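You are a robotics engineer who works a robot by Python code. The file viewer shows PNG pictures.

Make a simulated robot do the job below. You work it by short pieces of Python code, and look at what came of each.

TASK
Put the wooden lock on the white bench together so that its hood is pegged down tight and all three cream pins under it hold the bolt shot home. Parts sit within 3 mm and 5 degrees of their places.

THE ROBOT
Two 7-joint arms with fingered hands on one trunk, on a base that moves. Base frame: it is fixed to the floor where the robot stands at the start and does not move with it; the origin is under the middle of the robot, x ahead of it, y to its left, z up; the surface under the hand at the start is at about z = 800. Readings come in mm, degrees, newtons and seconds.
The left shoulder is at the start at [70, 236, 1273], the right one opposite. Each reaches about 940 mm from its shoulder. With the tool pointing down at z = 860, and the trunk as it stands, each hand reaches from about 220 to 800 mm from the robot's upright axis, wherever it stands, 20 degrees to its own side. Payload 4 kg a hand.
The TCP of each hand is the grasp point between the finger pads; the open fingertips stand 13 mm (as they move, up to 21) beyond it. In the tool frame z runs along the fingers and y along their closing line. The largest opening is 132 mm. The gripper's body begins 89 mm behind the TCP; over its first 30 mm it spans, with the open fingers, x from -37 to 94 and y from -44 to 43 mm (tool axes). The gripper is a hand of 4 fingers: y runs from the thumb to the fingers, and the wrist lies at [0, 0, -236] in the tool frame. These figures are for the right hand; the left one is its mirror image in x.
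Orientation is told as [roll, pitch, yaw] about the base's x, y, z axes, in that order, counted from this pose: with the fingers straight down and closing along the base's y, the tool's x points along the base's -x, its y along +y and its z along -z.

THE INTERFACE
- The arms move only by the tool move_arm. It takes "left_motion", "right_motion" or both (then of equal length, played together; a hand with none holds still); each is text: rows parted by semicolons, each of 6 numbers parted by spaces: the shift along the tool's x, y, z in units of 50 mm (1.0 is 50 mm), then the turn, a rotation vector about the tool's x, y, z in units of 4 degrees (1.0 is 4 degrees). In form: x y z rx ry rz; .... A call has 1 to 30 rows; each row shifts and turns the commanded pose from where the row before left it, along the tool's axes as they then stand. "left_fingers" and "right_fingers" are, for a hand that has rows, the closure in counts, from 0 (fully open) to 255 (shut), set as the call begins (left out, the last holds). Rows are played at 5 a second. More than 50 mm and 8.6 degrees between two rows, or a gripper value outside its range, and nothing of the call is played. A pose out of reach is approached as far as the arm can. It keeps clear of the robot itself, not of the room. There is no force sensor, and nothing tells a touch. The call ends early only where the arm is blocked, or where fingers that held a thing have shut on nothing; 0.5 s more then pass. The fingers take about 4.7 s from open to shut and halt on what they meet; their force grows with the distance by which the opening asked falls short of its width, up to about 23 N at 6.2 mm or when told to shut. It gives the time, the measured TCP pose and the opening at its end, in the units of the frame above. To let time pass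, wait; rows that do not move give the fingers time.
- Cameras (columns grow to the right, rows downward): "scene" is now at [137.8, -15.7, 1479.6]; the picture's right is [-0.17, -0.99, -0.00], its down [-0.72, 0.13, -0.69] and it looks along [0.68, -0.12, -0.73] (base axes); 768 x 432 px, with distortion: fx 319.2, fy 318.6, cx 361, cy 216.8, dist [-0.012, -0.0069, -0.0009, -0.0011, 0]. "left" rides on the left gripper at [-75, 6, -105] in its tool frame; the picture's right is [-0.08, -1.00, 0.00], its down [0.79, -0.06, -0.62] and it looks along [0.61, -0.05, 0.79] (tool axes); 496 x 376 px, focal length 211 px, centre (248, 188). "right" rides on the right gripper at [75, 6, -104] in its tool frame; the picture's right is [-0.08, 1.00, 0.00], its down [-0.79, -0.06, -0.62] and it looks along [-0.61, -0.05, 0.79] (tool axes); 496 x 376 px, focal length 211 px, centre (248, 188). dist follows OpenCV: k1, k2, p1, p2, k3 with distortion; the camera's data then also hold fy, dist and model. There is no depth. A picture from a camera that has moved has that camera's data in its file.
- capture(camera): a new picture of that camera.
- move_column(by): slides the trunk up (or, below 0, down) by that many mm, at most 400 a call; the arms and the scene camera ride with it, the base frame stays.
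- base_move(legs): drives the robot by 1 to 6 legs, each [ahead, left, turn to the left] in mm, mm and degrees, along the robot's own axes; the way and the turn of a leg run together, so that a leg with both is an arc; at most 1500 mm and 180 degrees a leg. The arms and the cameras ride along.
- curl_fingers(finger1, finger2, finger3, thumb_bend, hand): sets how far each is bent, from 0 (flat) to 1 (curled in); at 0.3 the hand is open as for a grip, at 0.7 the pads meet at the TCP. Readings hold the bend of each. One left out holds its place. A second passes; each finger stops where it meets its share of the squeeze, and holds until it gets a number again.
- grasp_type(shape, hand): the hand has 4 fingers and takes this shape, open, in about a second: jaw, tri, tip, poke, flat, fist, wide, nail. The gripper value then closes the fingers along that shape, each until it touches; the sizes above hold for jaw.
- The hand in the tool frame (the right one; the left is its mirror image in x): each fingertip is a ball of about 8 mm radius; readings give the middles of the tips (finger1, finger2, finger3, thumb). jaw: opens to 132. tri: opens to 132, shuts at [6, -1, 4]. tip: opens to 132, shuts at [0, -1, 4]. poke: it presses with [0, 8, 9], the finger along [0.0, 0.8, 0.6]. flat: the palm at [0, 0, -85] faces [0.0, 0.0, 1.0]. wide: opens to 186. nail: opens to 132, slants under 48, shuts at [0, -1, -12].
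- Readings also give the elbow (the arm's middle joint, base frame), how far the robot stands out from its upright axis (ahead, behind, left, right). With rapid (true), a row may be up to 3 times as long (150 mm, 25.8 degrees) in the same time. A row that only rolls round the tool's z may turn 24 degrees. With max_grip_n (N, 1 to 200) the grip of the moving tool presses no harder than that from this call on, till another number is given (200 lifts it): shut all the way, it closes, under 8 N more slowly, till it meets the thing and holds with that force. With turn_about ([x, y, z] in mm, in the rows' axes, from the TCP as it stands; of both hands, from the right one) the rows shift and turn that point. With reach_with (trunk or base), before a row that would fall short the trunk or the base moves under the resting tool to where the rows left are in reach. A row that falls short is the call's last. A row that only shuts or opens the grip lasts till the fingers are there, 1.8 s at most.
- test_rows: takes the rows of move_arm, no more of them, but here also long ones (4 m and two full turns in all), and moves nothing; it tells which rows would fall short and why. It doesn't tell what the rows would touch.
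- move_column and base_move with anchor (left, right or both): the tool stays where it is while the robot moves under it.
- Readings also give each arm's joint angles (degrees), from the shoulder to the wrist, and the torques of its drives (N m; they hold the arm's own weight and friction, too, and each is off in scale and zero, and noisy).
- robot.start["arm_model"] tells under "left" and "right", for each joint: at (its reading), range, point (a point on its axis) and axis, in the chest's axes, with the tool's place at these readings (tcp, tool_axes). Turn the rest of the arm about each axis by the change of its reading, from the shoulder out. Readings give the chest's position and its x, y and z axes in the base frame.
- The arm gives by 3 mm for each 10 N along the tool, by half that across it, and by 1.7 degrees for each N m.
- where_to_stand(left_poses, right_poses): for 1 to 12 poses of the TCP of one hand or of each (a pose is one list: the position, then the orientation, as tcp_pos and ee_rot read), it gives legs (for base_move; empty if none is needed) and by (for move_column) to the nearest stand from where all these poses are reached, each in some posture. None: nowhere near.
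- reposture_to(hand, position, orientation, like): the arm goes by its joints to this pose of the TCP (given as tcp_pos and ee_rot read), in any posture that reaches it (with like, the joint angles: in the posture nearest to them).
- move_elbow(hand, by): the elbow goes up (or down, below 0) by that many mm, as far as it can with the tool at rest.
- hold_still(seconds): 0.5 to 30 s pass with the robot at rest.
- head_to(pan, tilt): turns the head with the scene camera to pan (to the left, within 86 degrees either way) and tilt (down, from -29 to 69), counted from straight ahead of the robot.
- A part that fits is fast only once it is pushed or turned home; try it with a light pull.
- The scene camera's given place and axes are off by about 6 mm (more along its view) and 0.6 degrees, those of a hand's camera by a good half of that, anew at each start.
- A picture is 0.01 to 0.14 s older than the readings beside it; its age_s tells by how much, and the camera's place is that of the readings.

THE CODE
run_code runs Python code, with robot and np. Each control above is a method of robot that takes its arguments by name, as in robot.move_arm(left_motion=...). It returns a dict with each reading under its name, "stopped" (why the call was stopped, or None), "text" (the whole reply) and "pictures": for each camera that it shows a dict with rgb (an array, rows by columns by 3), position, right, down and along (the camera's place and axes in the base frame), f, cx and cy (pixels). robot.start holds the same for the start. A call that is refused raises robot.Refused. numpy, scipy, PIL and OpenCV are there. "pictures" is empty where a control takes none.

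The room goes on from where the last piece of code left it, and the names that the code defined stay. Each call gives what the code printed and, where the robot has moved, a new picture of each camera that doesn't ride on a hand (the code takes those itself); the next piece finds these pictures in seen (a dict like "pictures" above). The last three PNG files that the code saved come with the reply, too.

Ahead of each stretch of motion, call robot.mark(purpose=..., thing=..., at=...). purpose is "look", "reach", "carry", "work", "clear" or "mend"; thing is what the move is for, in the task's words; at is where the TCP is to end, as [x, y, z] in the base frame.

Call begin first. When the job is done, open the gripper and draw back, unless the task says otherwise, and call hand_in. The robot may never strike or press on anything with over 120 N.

Request:
begin()

```text
The code runs in /workdir/runs/start0.
time_s: 0.0
left_tcp_pos: [472.7, 110.7, 1142.9]
left_ee_rot: [0.2, 0.1, 0.0]
left_finger_gap: 131.6
left_shape: jaw
left_bend: [0.3, 0.3, 0.3, 0.3]
left_fingertips: [[-23.2, 74.0, 5.0], [0.2, 74.7, 5.5], [22.6, 73.7, 4.8], [0.3, -76.1, 3.6]]
left_joint angles: [134.8, 25.5, -114.5, 110.5, -72.7, 36.0, -98.2]
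left_joint torques: [22.44, -1.56, 4.56, -4.29, -0.02, -0.02, -0.06]
left_elbow: [307.8, 359.3, 1494.2]
right_tcp_pos: [485.5, -344.2, 1101.6]
right_ee_rot: [0.0, -0.1, 0.0]
right_finger_gap: 132.2
right_shape: jaw
right_bend: [0.3, 0.3, 0.3, 0.3]
right_fingertips: [[23.3, 73.8, 4.7], [-0.1, 73.5, 5.2], [-23.1, 74.2, 4.2], [0.0, -74.6, 4.0]]
right_joint angles: [-32.7, 133.0, 35.6, 110.5, -71.1, 30.5, 50.7]
right_joint torques: [14.25, 7.29, 6.66, -3.29, 0.01, -0.07, 0.08]
right_elbow: [226.0, -479.7, 1470.5]
trunk travel left (down, up): [-752.0, 188.0]
robot x, y, heading: [1.8, 2.2, -0.2]
stands out: [573.0, 288.0, 432.0, 563.0]
chest position: [4.2, -1.3, 1273.4]
chest axes: [[1.0, 0.0, -0.0033], [0.0, 1.0, 0.0008], [0.0033, -0.0008, 1.0]]
head pan, tilt: [-9.9, 46.4]
at 0 s; pictures: scene
```

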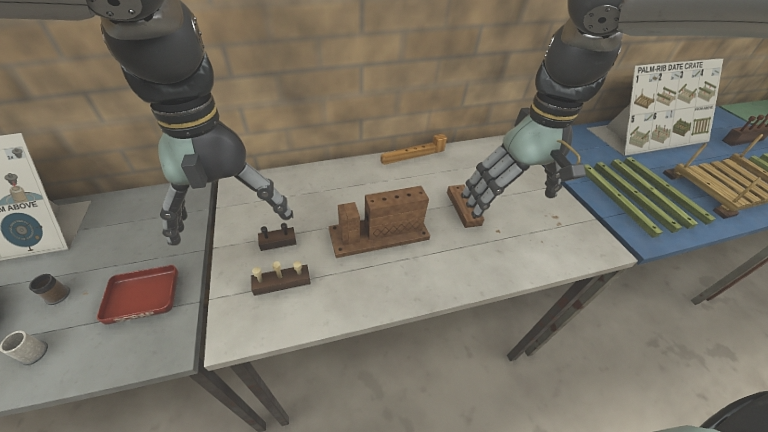

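```python
from PIL import Image
import cv2, os
print(os.getcwd())
print(robot.start.keys())
P={}
for c in ['scene','left','right']:
    r=robot.capture(camera=c)
    p=r['pictures'][c]; P[c]=p
    print(c,{k:v for k,v in p.items() if k!='rgb'})
def save(p,name,box=None,s=3):
    im=Image.fromarray(p['rgb'])
    if box: im=im.crop(box)
    im=im.resize((int(im.width*s),int(im.height*s)),Image.BICUBIC); im.save(name)
save(P['scene'],'s.png',(230,120,510,310),5)
save(P['left'],'l.png',None,2.5)
save(P['right'],'r.png',None,2.5)
print(robot.start['arm_model'])
```

```text
/workdir/runs/start0
dict_keys(['stopped', 'text', 'time_s', 'left_tcp_pos', 'left_ee_rot', 'left_finger_gap', 'left_shape', 'left_bend', 'left_fingertips', 'left_joint angles', 'left_joint torques', 'left_elbow', 'right_tcp_pos', 'right_ee_rot', 'right_finger_gap', 'right_shape', 'right_bend', 'right_fingertips', 'right_joint angles', 'right_joint torques', 'right_elbow', 'trunk travel left (down, up)', 'robot x, y, heading', 'stands out', 'chest position', 'chest axes', 'head pan, tilt', 'pictures', 'arm_model'])
scene {'position': array([ 137.8,  -15.7, 1479.6]), 'right': array([-1.723e-01, -9.851e-01, -2.000e-04]), 'down': array([-0.7152,  0.1252, -0.6876]), 'along': array([ 0.6774, -0.1183, -0.726 ]), 'f': 319.2, 'cx': 361.0, 'cy': 216.8, 'fy': 318.6, 'dist': array([-0.012 , -0.0069, -0.0009, -0.0011,  0.    ]), 'model': 'radial', 'age_s': 0.129}
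left {'position': array([ 545.9,  116.7, 1247.6]), 'right': array([ 0.0776, -0.997 , -0.0024]), 'down': array([-0.7832, -0.0624,  0.6187]), 'along': array([-0.617 , -0.0462, -0.7857]), 'f': 210.7, 'cx': 248.0, 'cy': 188.0, 'age_s': 0.113}
right {'position': array([ 410.1, -338.7, 1207.1]), 'right': array([ 7.910e-02,  9.969e-01, -4.000e-04]), 'down': array([ 0.7857, -0.0621,  0.6154]), 'along': array([ 0.6134, -0.049 , -0.7882]), 'f': 210.7, 'cx': 248.0, 'cy': 188.0, 'age_s': 0.112}
{'left': {'at': [134.75, 25.48, -114.47, 110.46, -72.75, 35.97, -98.21], 'range': [[-66.0, 170.0], [-23.0, 147.0], [-147.0, 147.0], [2.0, 144.0], [-84.0, 84.0], [-115.0, 115.0], [-172.0, 172.0]], 'point': [[65.8, 163.3, 0.4], [65.8, 236.5, 0.3], [132.4, 281.4, 66.7], [305.7, 360.3, 221.2], [417.7, 106.1, 173.1], [463.7, 112.7, 109.9], [464.0, 112.6, 54.9]], 'axis': [[0.0, -1.0, 0.0008], [-0.7064, 0.0006, 0.7078], [-0.639, -0.4307, -0.6374], [0.5168, 0.3734, -0.7704], [-0.7978, -0.1163, -0.5916], [-0.1432, 0.9897, -0.0014], [-0.0054, 0.0007, 1.0]], 'slides': [False, False, False, False, False, False, False], 'tcp': [464.9, 112.5, -126.5], 'tool_axes': [[-1.0, -0.0004, -0.0054], [-0.0004, 1.0, -0.0007], [0.0054, -0.0007, -1.0]]}, 'right': {'at': [-32.67, 133.01, 35.56, 110.49, -71.12, 30.51, 50.7], 'range': [[-66.0, 170.0], [-23.0, 147.0], [-147.0, 147.0], [2.0, 144.0], [-84.0, 84.0], [-115.0, 115.0], [-172.0, 172.0]], 'point': [[65.8, -161.3, 0.6], [65.8, -234.5, 0.7], [104.0, -310.7, 60.7], [221.8, -475.9, 198.3], [446.7, -317.3, 137.2], [477.9, -342.6, 69.8], [478.2, -342.6, 14.8]], 'axis': [[0.0, -1.0, 0.0008], [-0.8435, 0.0004, 0.5371], [0.3664, -0.7307, 0.576], [-0.171, 0.5556, 0.8137], [0.6634, -0.5456, 0.512], [0.6339, 0.7734, 0.0028], [0.0057, -0.001, -1.0]], 'slides': [False, False, False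, False, False, False, False], 'tcp': [479.3, -342.8, -166.5], 'tool_axes': [[-1.0, 0.0006, -0.0057], [0.0006, 1.0, -0.001], [0.0057, -0.001, -1.0]]}}
at 0 s; pictures: s.png, l.png, r.png
```

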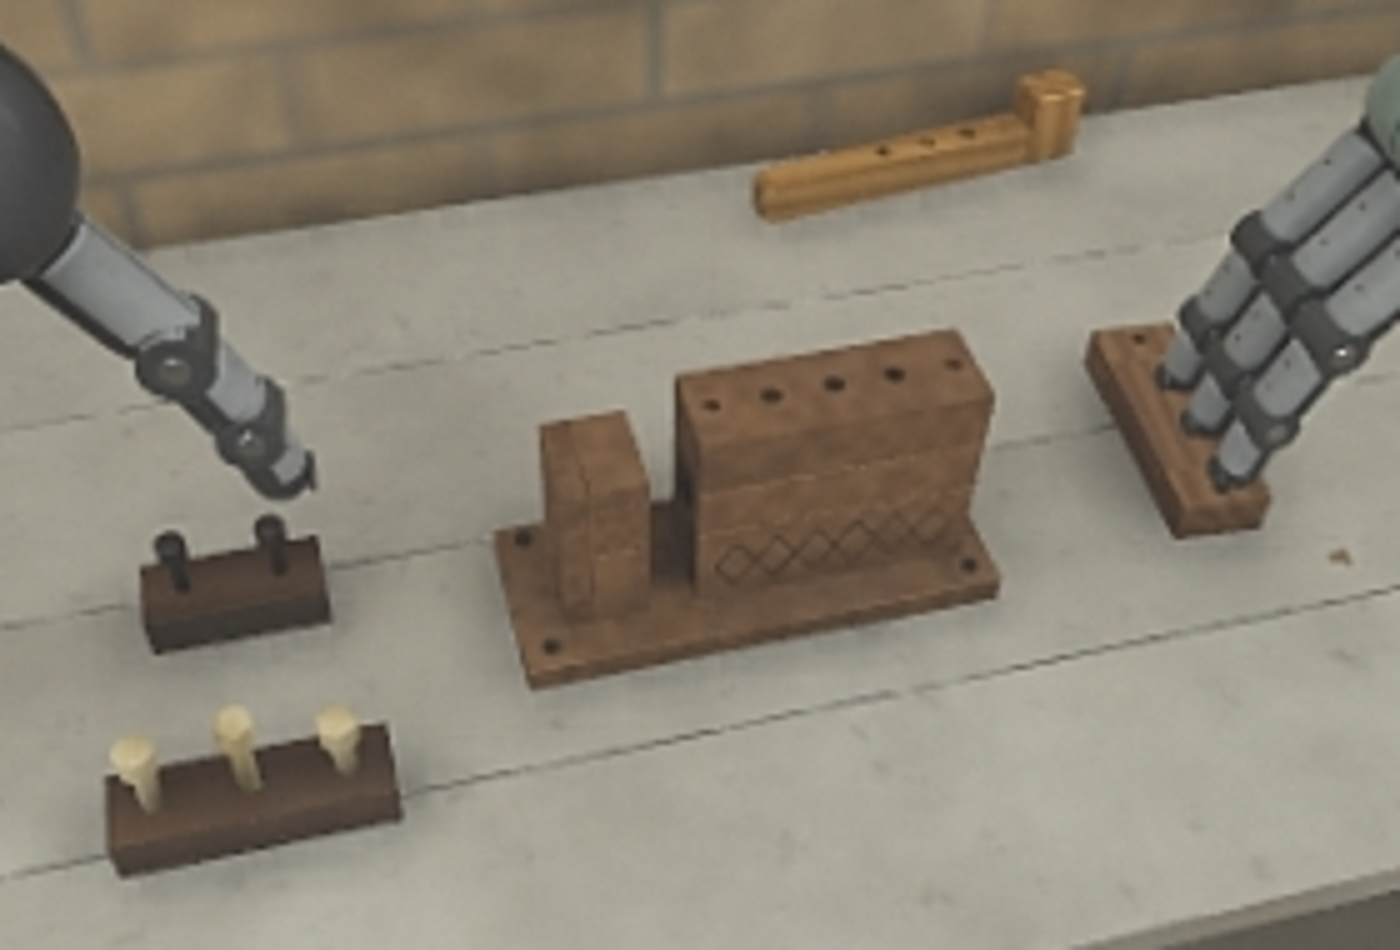

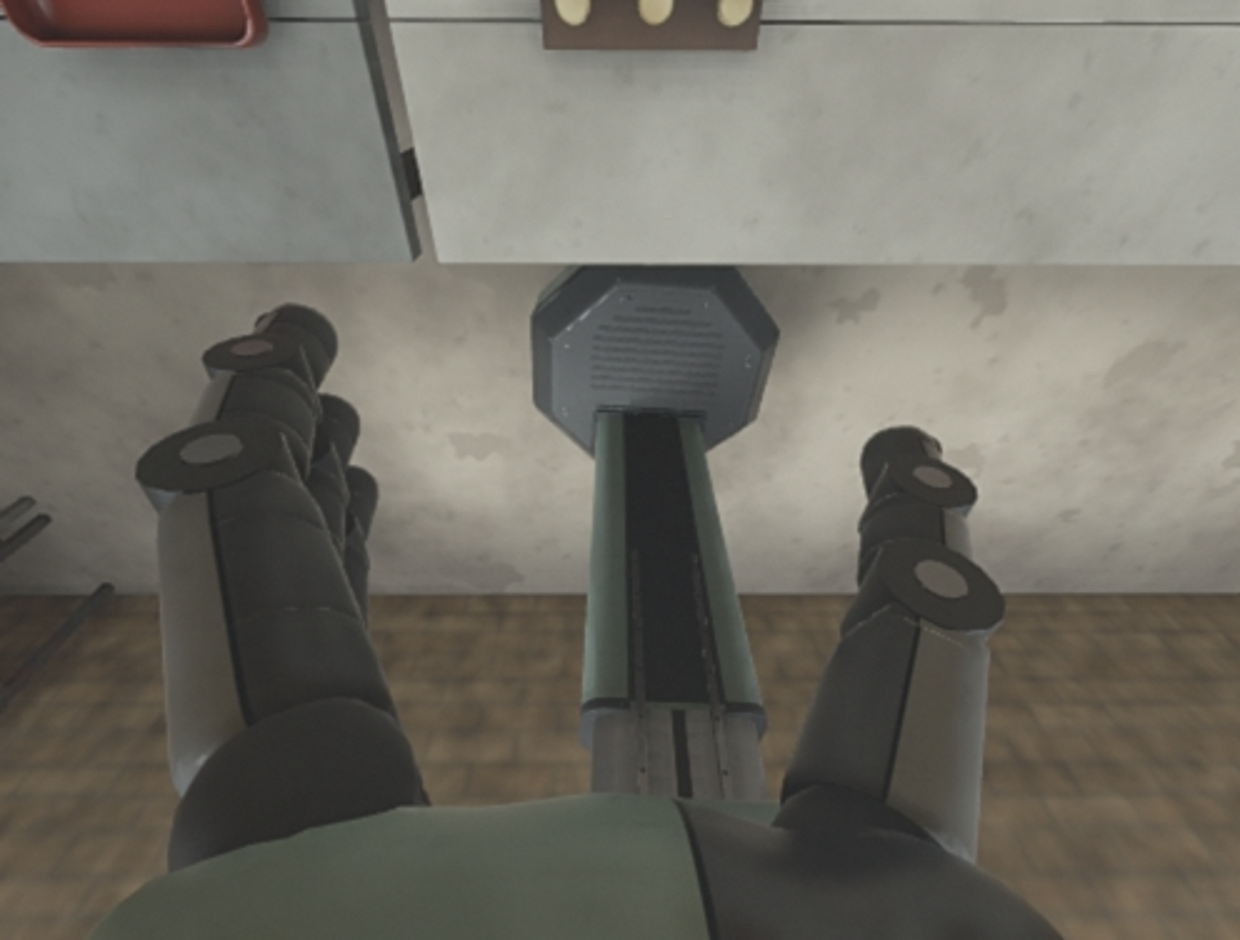

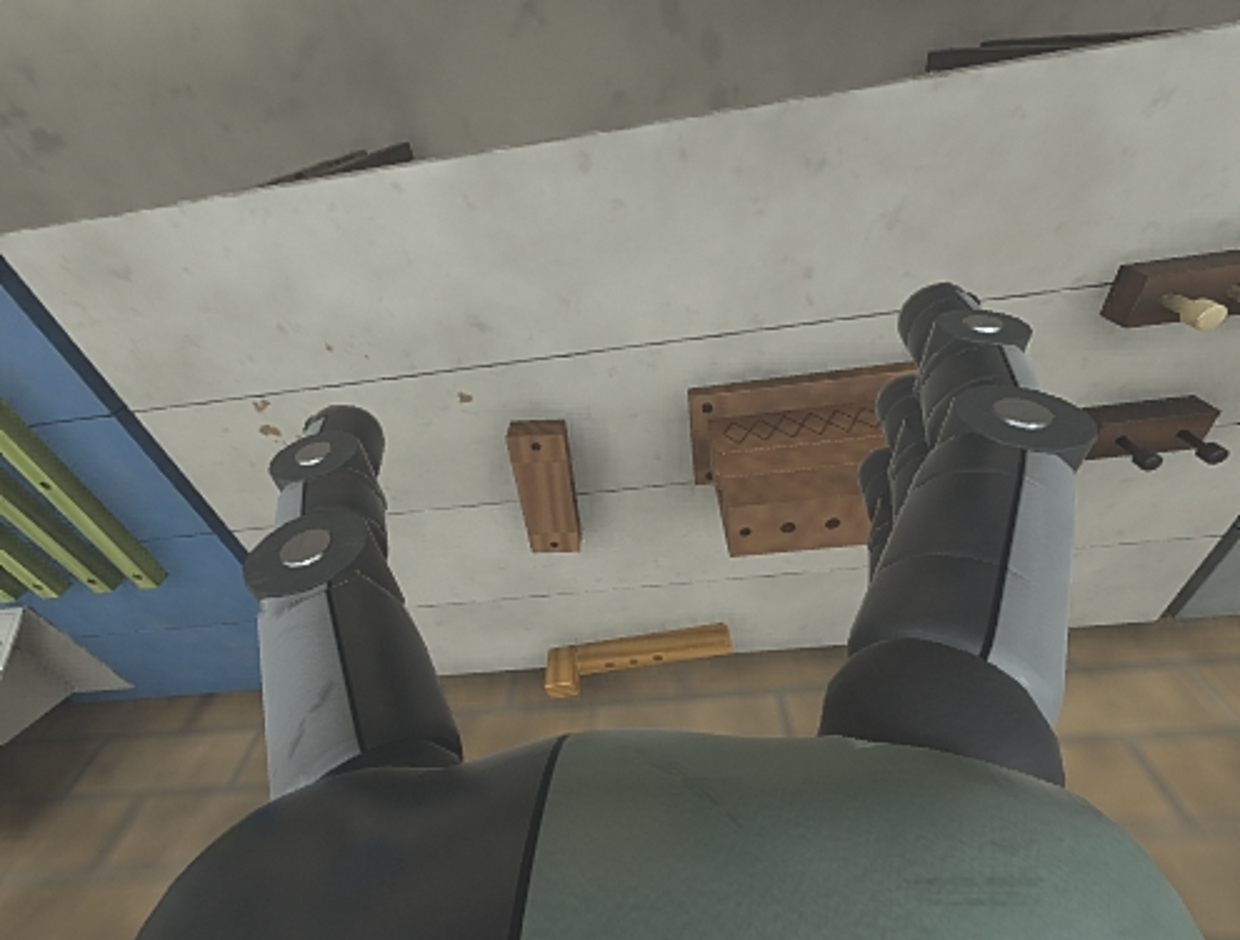

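```python
from PIL import ImageDraw
from scipy.spatial.transform import Rotation as Rot
def camR(p): return np.array([p['right'],p['down'],p['along']],float)
def ray(p,uv):
    K=np.array([[p['f'],0,p['cx']],[0,p.get('fy',p['f']),p['cy']],[0,0,1]])
    d=np.array(p.get('dist',np.zeros(5)),float)
    x=cv2.undistortPoints(np.array([[uv]],float),K,d)[0,0]
    v=camR(p).T@np.array([x[0],x[1],1]); return np.array(p['position'],float),v/np.linalg.norm(v)
def onz(p,uv,z):
    o,v=ray(p,uv); return o+v*(z-o[2])/v[2]
def proj(p,X):
    X=np.atleast_2d(np.array(X,float))
    K=np.array([[p['f'],0,p['cx']],[0,p.get('fy',p['f']),p['cy']],[0,0,1]])
    d=np.array(p.get('dist',np.zeros(5)),float)
    Xc=(X-p['position'])@camR(p).T
    return cv2.projectPoints(Xc,np.zeros(3),np.zeros(3),K,d)[0][:,0]
def tri(obs):
    A=np.zeros((3,3));b=np.zeros(3);rs=[]
    for p,uv in obs:
        o,v=ray(p,uv);M=np.eye(3)-np.outer(v,v);A+=M;b+=M@o;rs.append((o,M))
    X=np.linalg.solve(A,b)
    return X,[round(float(np.linalg.norm(M@(X-o))),2) for o,M in rs]
def zoom(p,name,box,s=8,grid=10,pts=None,gain=1.0,lines=None):
    a=p['rgb'] if isinstance(p,dict) else p
    a=np.clip(a.astype(float)*gain,0,255).astype(np.uint8)
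    im=Image.fromarray(a).crop(box); im=im.resize((int(im.width*s),int(im.height*s)),Image.BICUBIC)
    d=ImageDraw.Draw(im)
    f=lambda u,v:((u-box[0]+0.5)*s,(v-box[1]+0.5)*s)
    if grid:
        for u in range((box[0]//grid+1)*grid,box[2],grid):
            x=f(u,0)[0]; d.line([(x,0),(x,8)],fill=(255,0,0)); d.text((x-8,9),str(u),fill=(255,255,0))
            for v in range((box[1]//grid+1)*grid,box[3],grid):
                y=f(0,v)[1]; d.ellipse([x-1,y-1,x+1,y+1],fill=(0,255,255))
        for v in range((box[1]//grid+1)*grid,box[3],grid):
            y=f(0,v)[1]; d.line([(0,y),(8,y)],fill=(255,0,0)); d.text((10,y-5),str(v),fill=(255,255,0))
    if pts is not None:
        for u,v in pts:
            x,y=f(u,v); d.line([(x-4,y),(x+4,y)],fill=(255,0,255)); d.line([(x,y-4),(x,y+4)],fill=(255,0,255))
    if lines is not None:
        for L in lines:
            d.line([f(*q) for q in L],fill=(0,255,0))
    im.save(name)
np.set_printoptions(precision=2,suppress=True)
S0,L0,R0=P['scene'],P['left'],P['right']
zoom(S0,'a.png',(320,175,440,265),11)
zoom(R0,'b.png',(195,135,375,290),7)
zoom(S0,'c.png',(370,125,500,235),10)
```

```text
at 0 s; pictures: a.png, b.png, c.png
```

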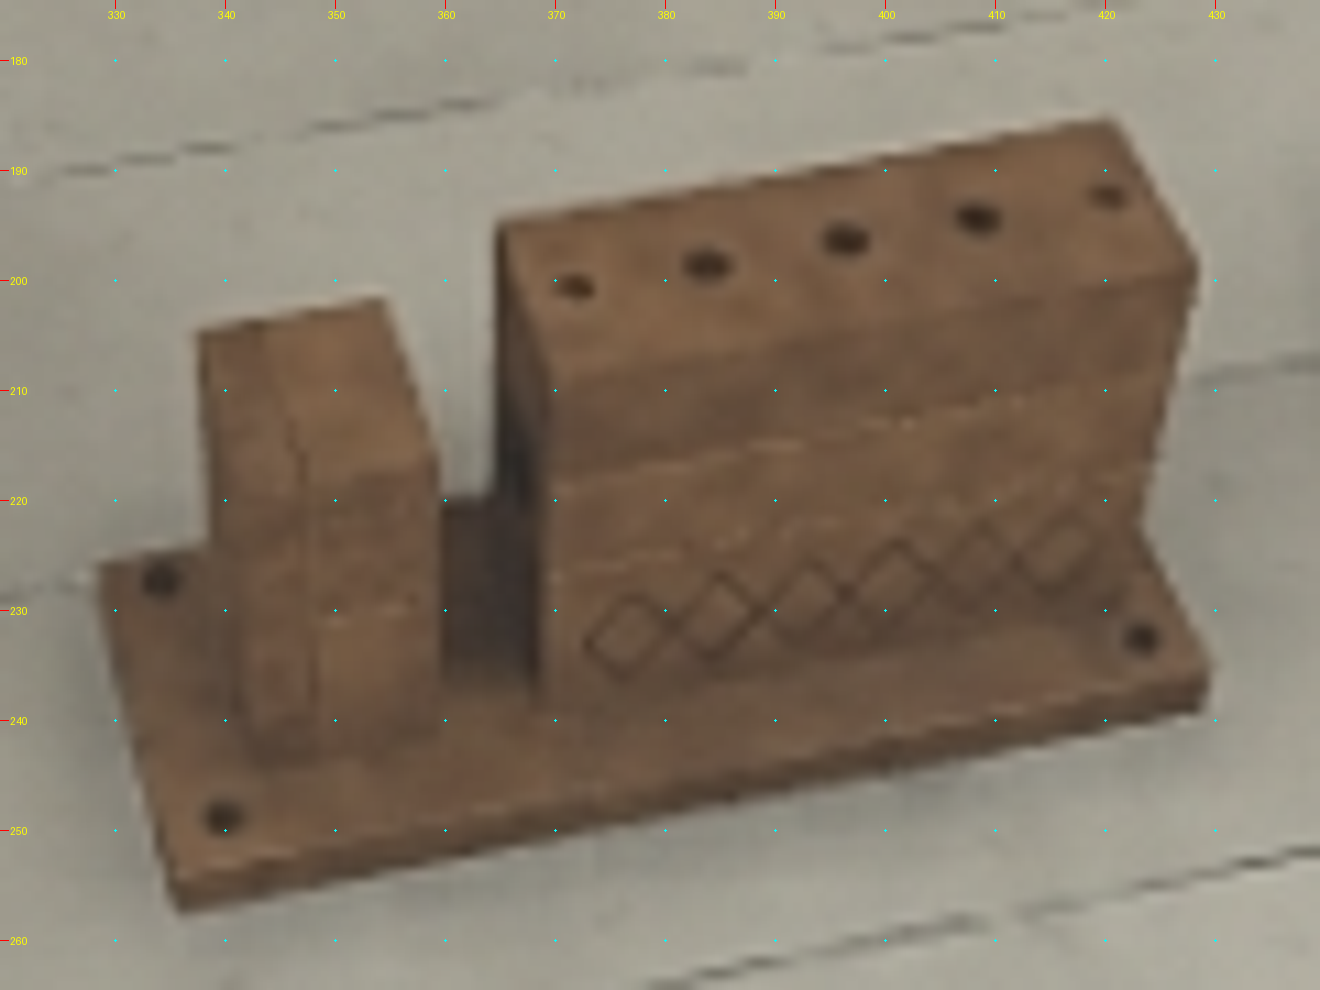

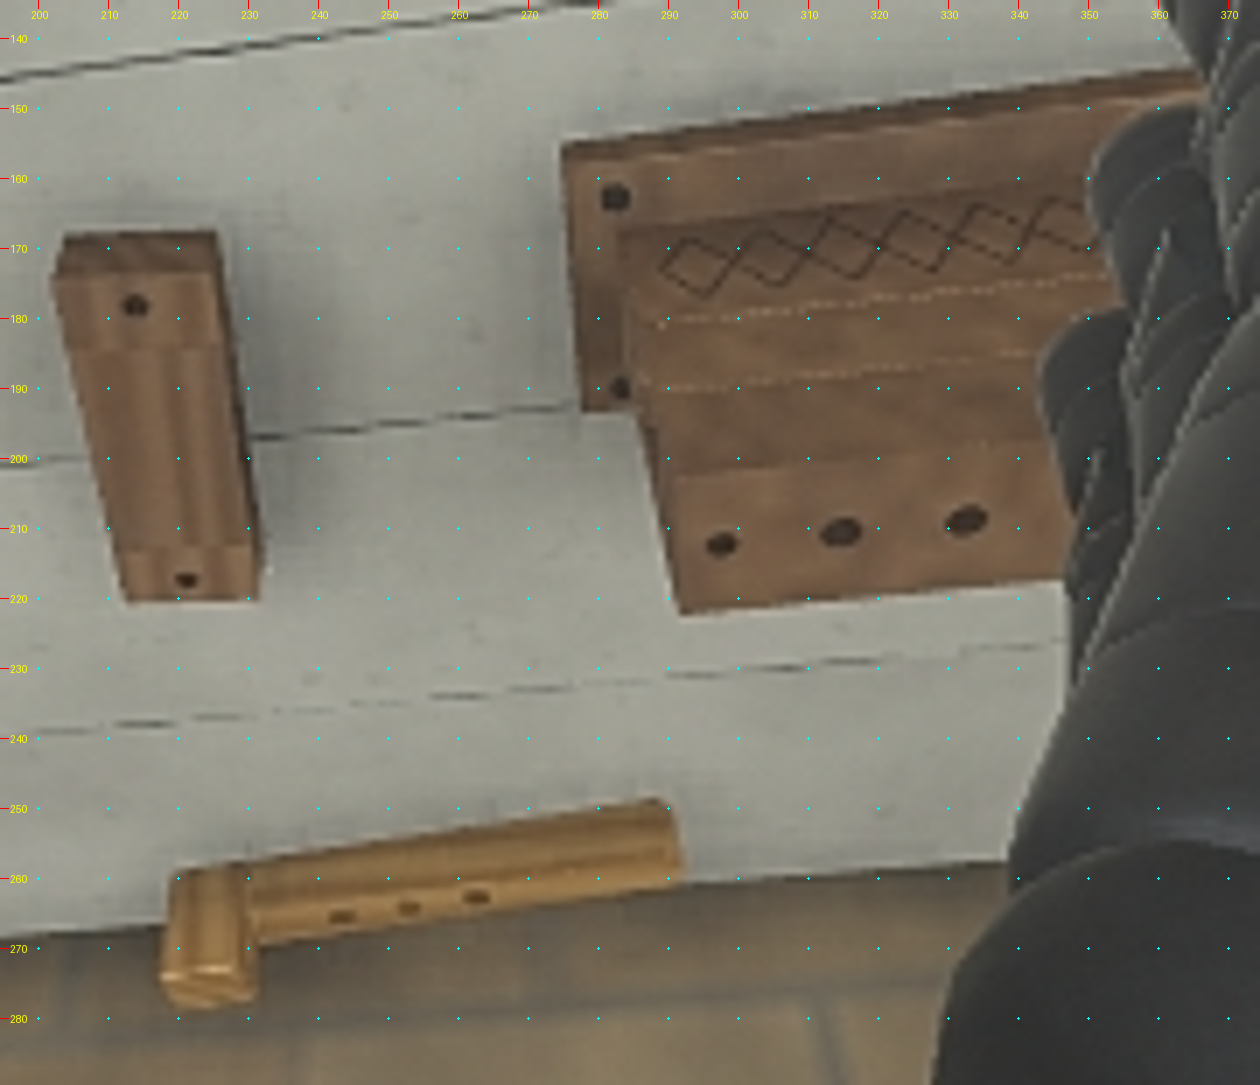

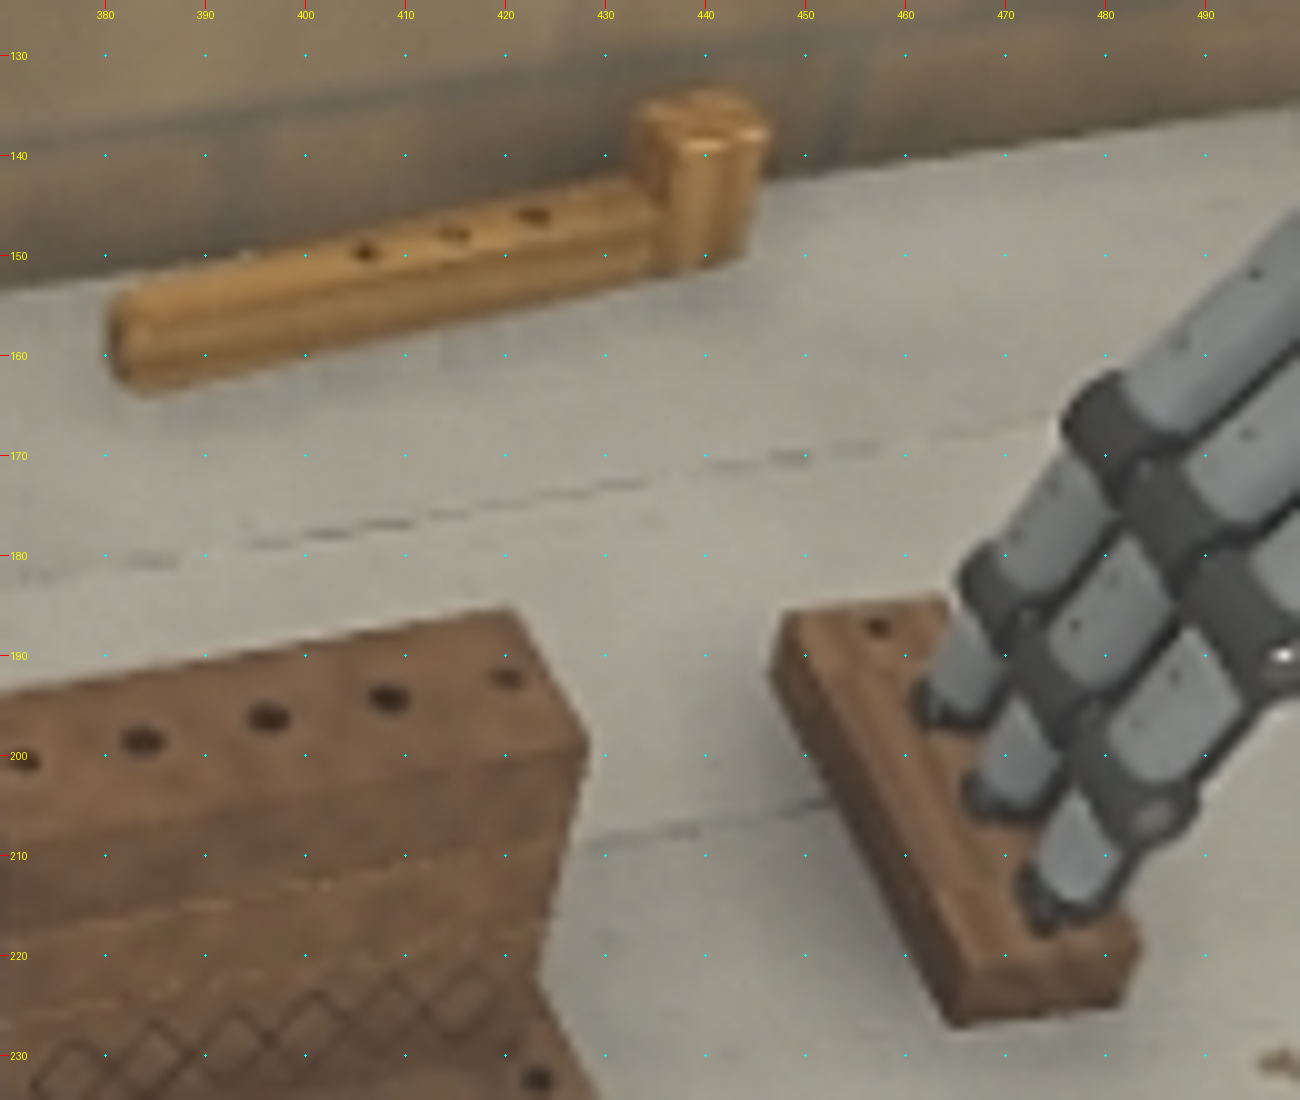

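```python
pairs={
'h5':((420.2,192.3),(297.5,212.2)),
'h4':((408.4,194.3),(314.6,210.4)),
'h3':((396.3,196.3),(332.5,208.8)),
'screwFR':((423.3,232.5),(282.3,162.7)),
'topFR':((428.6,198.8),(290.3,202.6)),
'topBR':((420.7,185.2),(291.6,222.3)),
'baseFRbot':((428.8,239.1),(274.6,155.2)),
'hoodholeFar':((457.2,187.2),(221.2,217.4)),
'hoodFarL':((448.0,185.7),(231.5,220.3)),
'hoodNearLbot':((464.8,227.2),(225.5,167.5)),
'hoodNearRbot':((481.5,225.1),(203.6,167.9)),
'hoodNearRtop':((483.6,219),(201.8,173.7)),
'b1':((406,149.7),(262.5,262.7)),
'b2':((414.8,147.9),(253,264.2)),
'b3':((422.8,146.1),(243.3,265.5)),
}
for k,(a,b) in pairs.items(): print(k,*tri([(S0,a),(R0,b)]))
zoom(S0,'a.png',(240,212,320,302),12)
zoom(R0,'b.png',(425,90,496,195),10)
zoom(L0,'c.png',(200,0,320,40),10)
```

```text
h5 [ 700.81 -268.03  928.47] [7.25, 7.25]
h4 [ 698.89 -236.48  928.24] [7.29, 7.29]
h3 [ 696.44 -204.28  928.94] [7.14, 7.14]
screwFR [ 658.88 -281.56  817.4 ] [7.38, 7.38]
topFR [ 675.17 -282.29  928.  ] [6.76, 6.76]
topBR [ 728.8  -277.8   927.16] [7.03, 7.03]
baseFRbot [ 648.11 -296.45  800.13] [6.72, 6.72]
hoodholeFar [ 823.9  -443.75  811.33] [8.44, 8.44]
hoodFarL [ 836.24 -417.48  811.61] [7.85, 7.85]
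hoodNearLbot [ 666.67 -407.28  807.31] [6.74, 6.74]
hoodNearRbot [ 660.97 -454.26  812.88] [7.51, 7.51]
hoodNearRtop [ 661.78 -454.28  836.  ] [8.25, 8.25]
b1 [1062.79 -342.05  801.47] [7.75, 7.75]
b2 [1064.   -374.95  804.69] [7.66, 7.66]
b3 [1076.74 -409.77  799.97] [7.64, 7.64]
at 0 s; pictures: a.png, b.png, c.png
```

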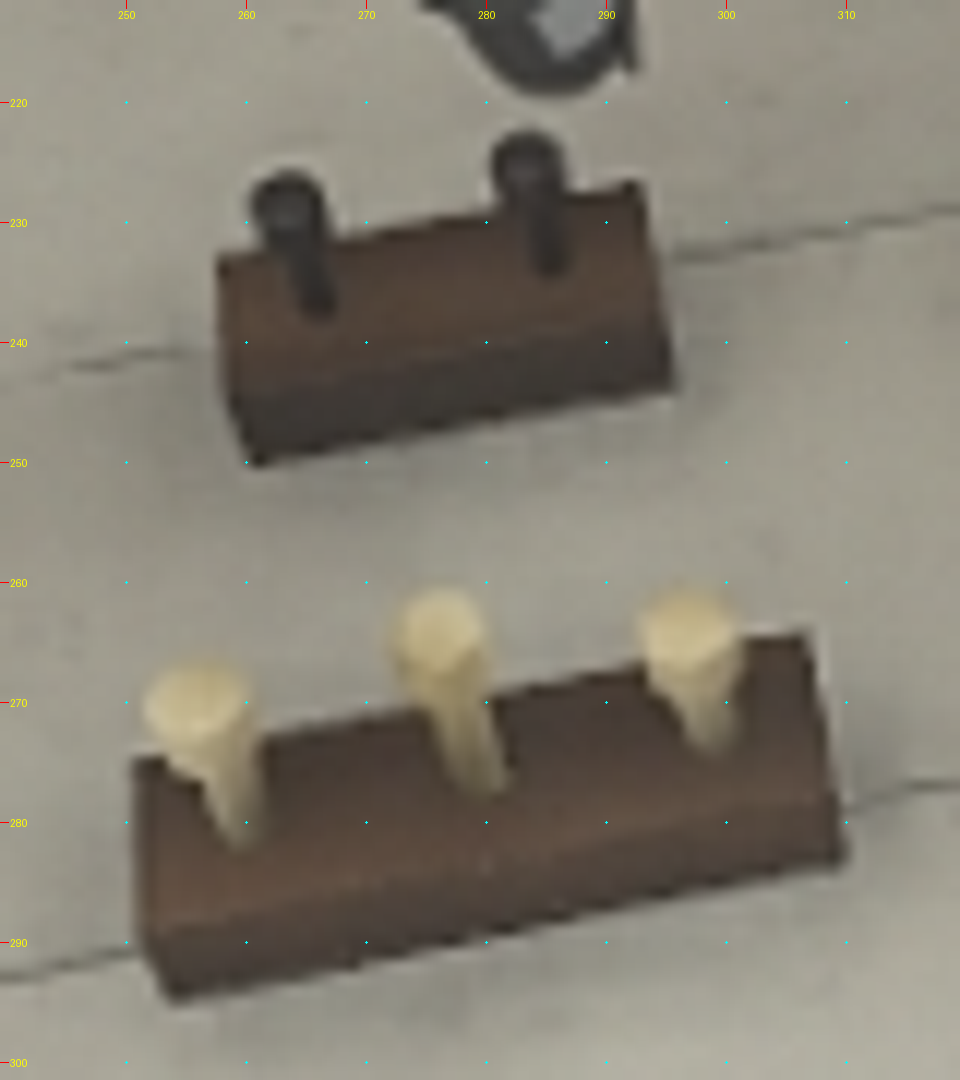

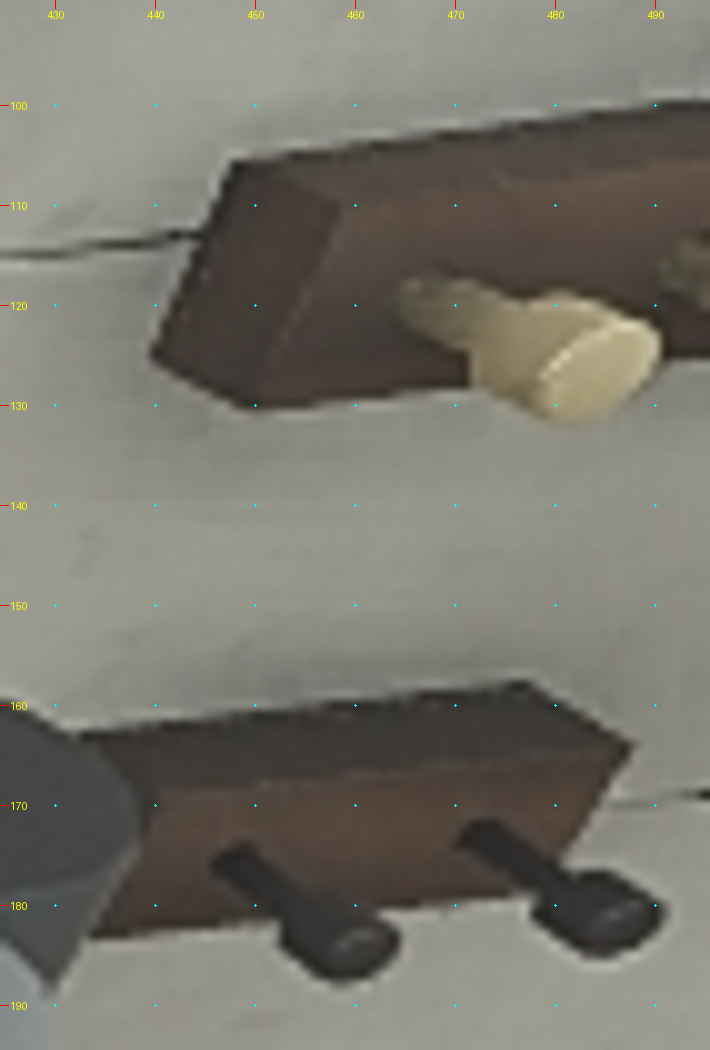

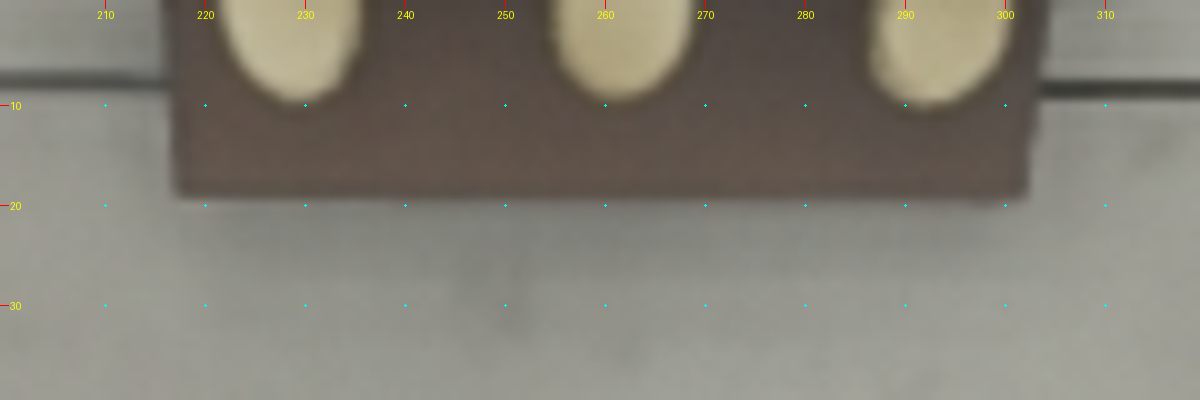

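```python
for n,uv,z in [('FL',(205,367),800),('FR',(637,262),800),('BL',(217,178),800),('legL foot',(283,422),0),('legL foot2',(260,428),0),('legR foot',(512,358),0),('legR foot2',(528,353),0),
 ('bolt tip bot',(384,164),800),('post bot',(440,151.5),800),('b1',(406,149.7),824),('b2',(414.8,147.9),824),('b3',(422.8,146.1),824),
 ('rackFL',(253.5,295),800),('rackFR',(310,283.5),800),('pegrackFL',(260.5,250.5),800),('pegrackFR',(296,244),800),('baseFL',(335.6,257.5),800),('baseFR',(428.8,239.1),800)]:
    print(n,onz(S0,uv,z))
for n,uv,z in [('edge',(0,93),800),('edge',(495,10),800),('b1',(262.5,262.7),824),('b3',(243.3,265.5),824),('bolt tip bot',(289,248.5),800),('legR',(164,59),0),('legL',(371,25),0)]:
    print('R',n,onz(R0,uv,z))
for n,uv,z in [('edge',(176,105),800),('edge',(495,106),800),('baseL',(213,127),100),('baseL',(213,160),100),('baseR',(311,132),100),('baseR',(305,165),100),('col',(239,164),300),('col',(281,166),300)]:
    print('L',n,onz(L0,uv,z))
for yaw in (90,-90):
  r=robot.where_to_stand(right_poses=[[1025,-400,815,0,0,yaw],[700,-450,880,0,0,yaw]])
  print(r['text'])
```

```text
FL [410.44 258.99 800.  ]
FR [ 485.23 -811.27  800.  ]
BL [1029.24  313.85  800.  ]
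legL foot [459.63 243.18   0.  ]
legL foot2 [453.92 332.92   0.  ]
legR foot [ 531.8  -778.17    0.  ]
legR foot2 [ 539.17 -861.54    0.  ]
bolt tip bot [1007.78 -248.97  800.  ]
post bot [1045.62 -466.78  800.  ]
b1 [1044.55 -335.78  824.  ]
b2 [1049.89 -369.67  824.  ]
b3 [1055.81 -401.21  824.  ]
rackFL [562.57 170.11 800.  ]
rackFR [571.32  35.38 800.  ]
pegrackFL [695.81 158.95 800.  ]
pegrackFR [701.93  64.85 800.  ]
baseFL [638.57 -35.66 800.  ]
baseFR [ 656.19 -295.76  800.  ]
R edge [ 473.56 -795.17  800.  ]
R edge [423.28  25.95 800.  ]
R b1 [1013.2  -340.32  824.  ]
R b3 [1024.22 -402.85  824.  ]
R bolt tip bot [ 978.84 -254.06  800.  ]
R legR [ 514.58 -761.94    0.  ]
R legL [459.5  215.92   0.  ]
L edge [400.13 255.55 800.  ]
L edge [ 449.7  -401.08  800.  ]
L baseL [ 66.18 280.29 100.  ]
L baseL [-149.67  285.64  100.  ]
L baseR [  80.47 -278.83  100.  ]
L baseR [-140.22 -298.73  100.  ]
L col [-41.99 120.57 300.  ]
L col [ -36.77 -101.45  300.  ]
legs: [[450.0, -150.0, 0.0], [0.0, 0.0, 15.0]]
by: 100.0
legs: [[450.0, -150.0, 0.0], [0.0, 0.0, 15.0]]
by: 100.0
at 0 s; pictures: scene
```

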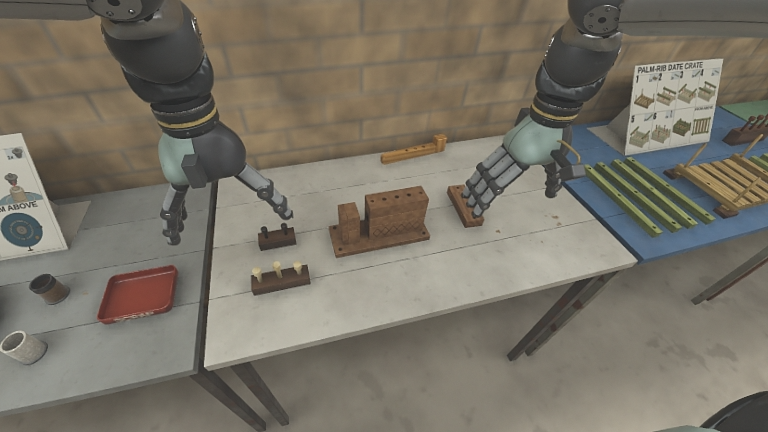

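```python
from scipy.optimize import least_squares
AM=robot.start['arm_model']
R_base=np.diag([-1.,1,-1])
def Rrpy(r): return Rot.from_euler('xyz',r,degrees=True).as_matrix()@R_base
def rpyR(R): return Rot.from_matrix(R@R_base.T).as_euler('xyz',degrees=True)
def fk(h,q):
    m=AM[h];R=np.eye(3);t=np.zeros(3);pts=[]
    for i in range(7):
        a=np.array(m['axis'][i]);a/=np.linalg.norm(a);p=np.array(m['point'][i])
        pts.append(R@p+t)
        Ri=Rot.from_rotvec(a*np.radians(q[i]-m['at'][i])).as_matrix()
        t=t+R@(p-Ri@p);R=R@Ri
    return R@np.array(m['tcp'])+t,R@np.array(m['tool_axes']).T,pts
def ik(h,pos,rpy,chest,head=0,q0=None):
    m=AM[h];Rc=Rot.from_euler('z',head,degrees=True).as_matrix()
    p=Rc.T@(np.array(pos)-chest);Rt=Rc.T@Rrpy(rpy)
    lo,hi=np.array(m['range']).T
    q0=np.array(m['at'] if q0 is None else q0,float)
    def f(q):
        x,R,_=fk(h,q);return np.r_[x-p,300*Rot.from_matrix(R@Rt.T).as_rotvec(),0.02*(q-q0)]
    s=least_squares(f,np.clip(q0,lo+3.1,hi-3.1),bounds=(lo+3,hi-3))
    return s.x,np.linalg.norm(s.fun[:6]),Rc@fk(h,s.x)[2][3]+chest
T=[('right',[1030,-410,818],[0,0,100]),('right',[1030,-410,920],[0,0,100]),('right',[715,-460,880],[0,0,94]),('right',[700,-310,900],[0,0,94]),('right',[740,-435,820],[0,0,0]),('right',[690,-204,990],[0,0,94]),
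('left',[575,145,860],[0,0,94]),('left',[575,145,980],[0,0,94]),('left',[695,-268,1040],[0,0,94]),('left',[695,-268,960],[0,0,94])]
for ch,hd in [([320,-200,1273],4),([340,-200,1273],4),([320,-200,1200],4)]:
    print(ch,hd)
    for h,p,o in T:
        q,e,el=ik(h,p,o,np.array(ch,float),hd);print(' ',h,p,np.round(q),round(e,1),np.round(el))
zoom(S0,'a.png',(280,0,560,170),5,20,gain=1.5)
zoom(R0,'b.png',(160,230,496,376),4,20,gain=1.5)
```

```text
[320, -200, 1273] 4
  right [1030, -410, 818] [-63. 144.  28.  93. -30.  14. -39.] 144.2 [ 685. -602. 1381.]
  right [1030, -410, 920] [-63. 144.  39.  87. -45.  19. -43.] 97.4 [ 686. -598. 1386.]
  right [715, -460, 880] [-57. 134.  27. 130. -47.  -4. -21.] 0.0 [ 645. -653. 1388.]
  right [700, -310, 900] [-63. 144.  46. 134. -51.  -2.  -1.] 40.4 [ 686. -596. 1389.]
  right [740, -435, 820] [-63. 144.  21. 122. -33.  -5.  74.] 18.4 [ 684. -605. 1379.]
  right [690, -204, 990] [-63. 144.  69. 136. -61.  10.  10.] 81.3 [ 684. -590. 1400.]
  left [575, 145, 860] [ 112.   73. -143.  141.  -64.  -19.  -30.] 0.0 [ 465.  375. 1295.]
  left [575, 145, 980] [ 134.   76. -137.  141.  -81.    9.  -29.] 40.0 [ 437.  378. 1331.]
  left [695, -268, 1040] [114.  -3. -98. 106. -74.  21.  20.] 0.0 [ 688.   14. 1412.]
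  left [695, -268, 960] [ 105.   -5. -104.  105.  -71.   11.   20.] 0.0 [ 706.    4. 1356.]
[340, -200, 1273] 4
  right [1030, -410, 818] [-63. 144.  27.  95. -31.  14. -38.] 133.1 [ 705. -602. 1381.]
  right [1030, -410, 920] [-63. 144.  39.  89. -46.  19. -42.] 85.5 [ 706. -598. 1386.]
  right [715, -460, 880] [-57. 132.  27. 133. -48.  -7. -20.] 0.0 [ 659. -661. 1384.]
  right [700, -310, 900] [-63. 144.  46. 137. -51.  -3.   1.] 40.3 [ 706. -596. 1389.]
  right [740, -435, 820] [-63. 144.  20. 125. -33.  -7.  75.] 15.8 [ 704. -605. 1379.]
  right [690, -204, 990] [-63. 144.  70. 139. -61.  10.  12.] 81.5 [ 704. -590. 1400.]
  left [575, 145, 860] [ 41.  80. -65. 141. -81. -22. -33.] 9.5 [ 433.  382. 1217.]
  left [575, 145, 980] [ 141.   78. -144.  141.  -81.    9.  -31.] 53.5 [ 443.  381. 1329.]
  left [695, -268, 1040] [115.  -3. -97. 110. -73.  20.  24.] 0.0 [ 707.   13. 1415.]
  left [695, -268, 960] [ 105.   -5. -104.  108.  -71.   10.   23.] 0.0 [ 725.    2. 1359.]
[320, -200, 1200] 4
  right [1030, -410, 818] [-63. 144.  35.  89. -40.  18. -42.] 108.5 [ 686. -599. 1311.]
  right [1030, -410, 920] [-63. 144.  49.  83. -58.  22. -48.] 77.9 [ 686. -595. 1317.]
  right [715, -460, 880] [-45. 130.  30. 134. -55.   5. -19.] 0.0 [ 606. -670. 1350.]
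  right [700, -310, 900] [-63. 144.  62. 135. -65.   7.   5.] 13.4 [ 685. -592. 1323.]
  right [740, -435, 820] [-61. 135.  36. 126. -52.  -1.  75.] 0.0 [ 657. -643. 1306.]
  right [690, -204, 990] [-63. 144.  82. 134. -71.  20.  12.] 68.7 [ 682. -589. 1334.]
  left [575, 145, 860] [ 107.   79. -118.  141.  -81.   -3.  -29.] 28.3 [ 440.  382. 1214.]
  left [575, 145, 980] [ 155.   68. -144.  141.  -81.   25.  -26.] 45.9 [ 432.  360. 1325.]
  left [695, -268, 1040] [122.  -2. -94. 104. -77.  30.  18.] 0.0 [ 666.   21. 1383.]
  left [695, -268, 960] [113.  -3. -99. 106. -74.  20.  20.] 0.0 [ 690.   13. 1334.]
at 0 s; pictures: a.png, b.png
```

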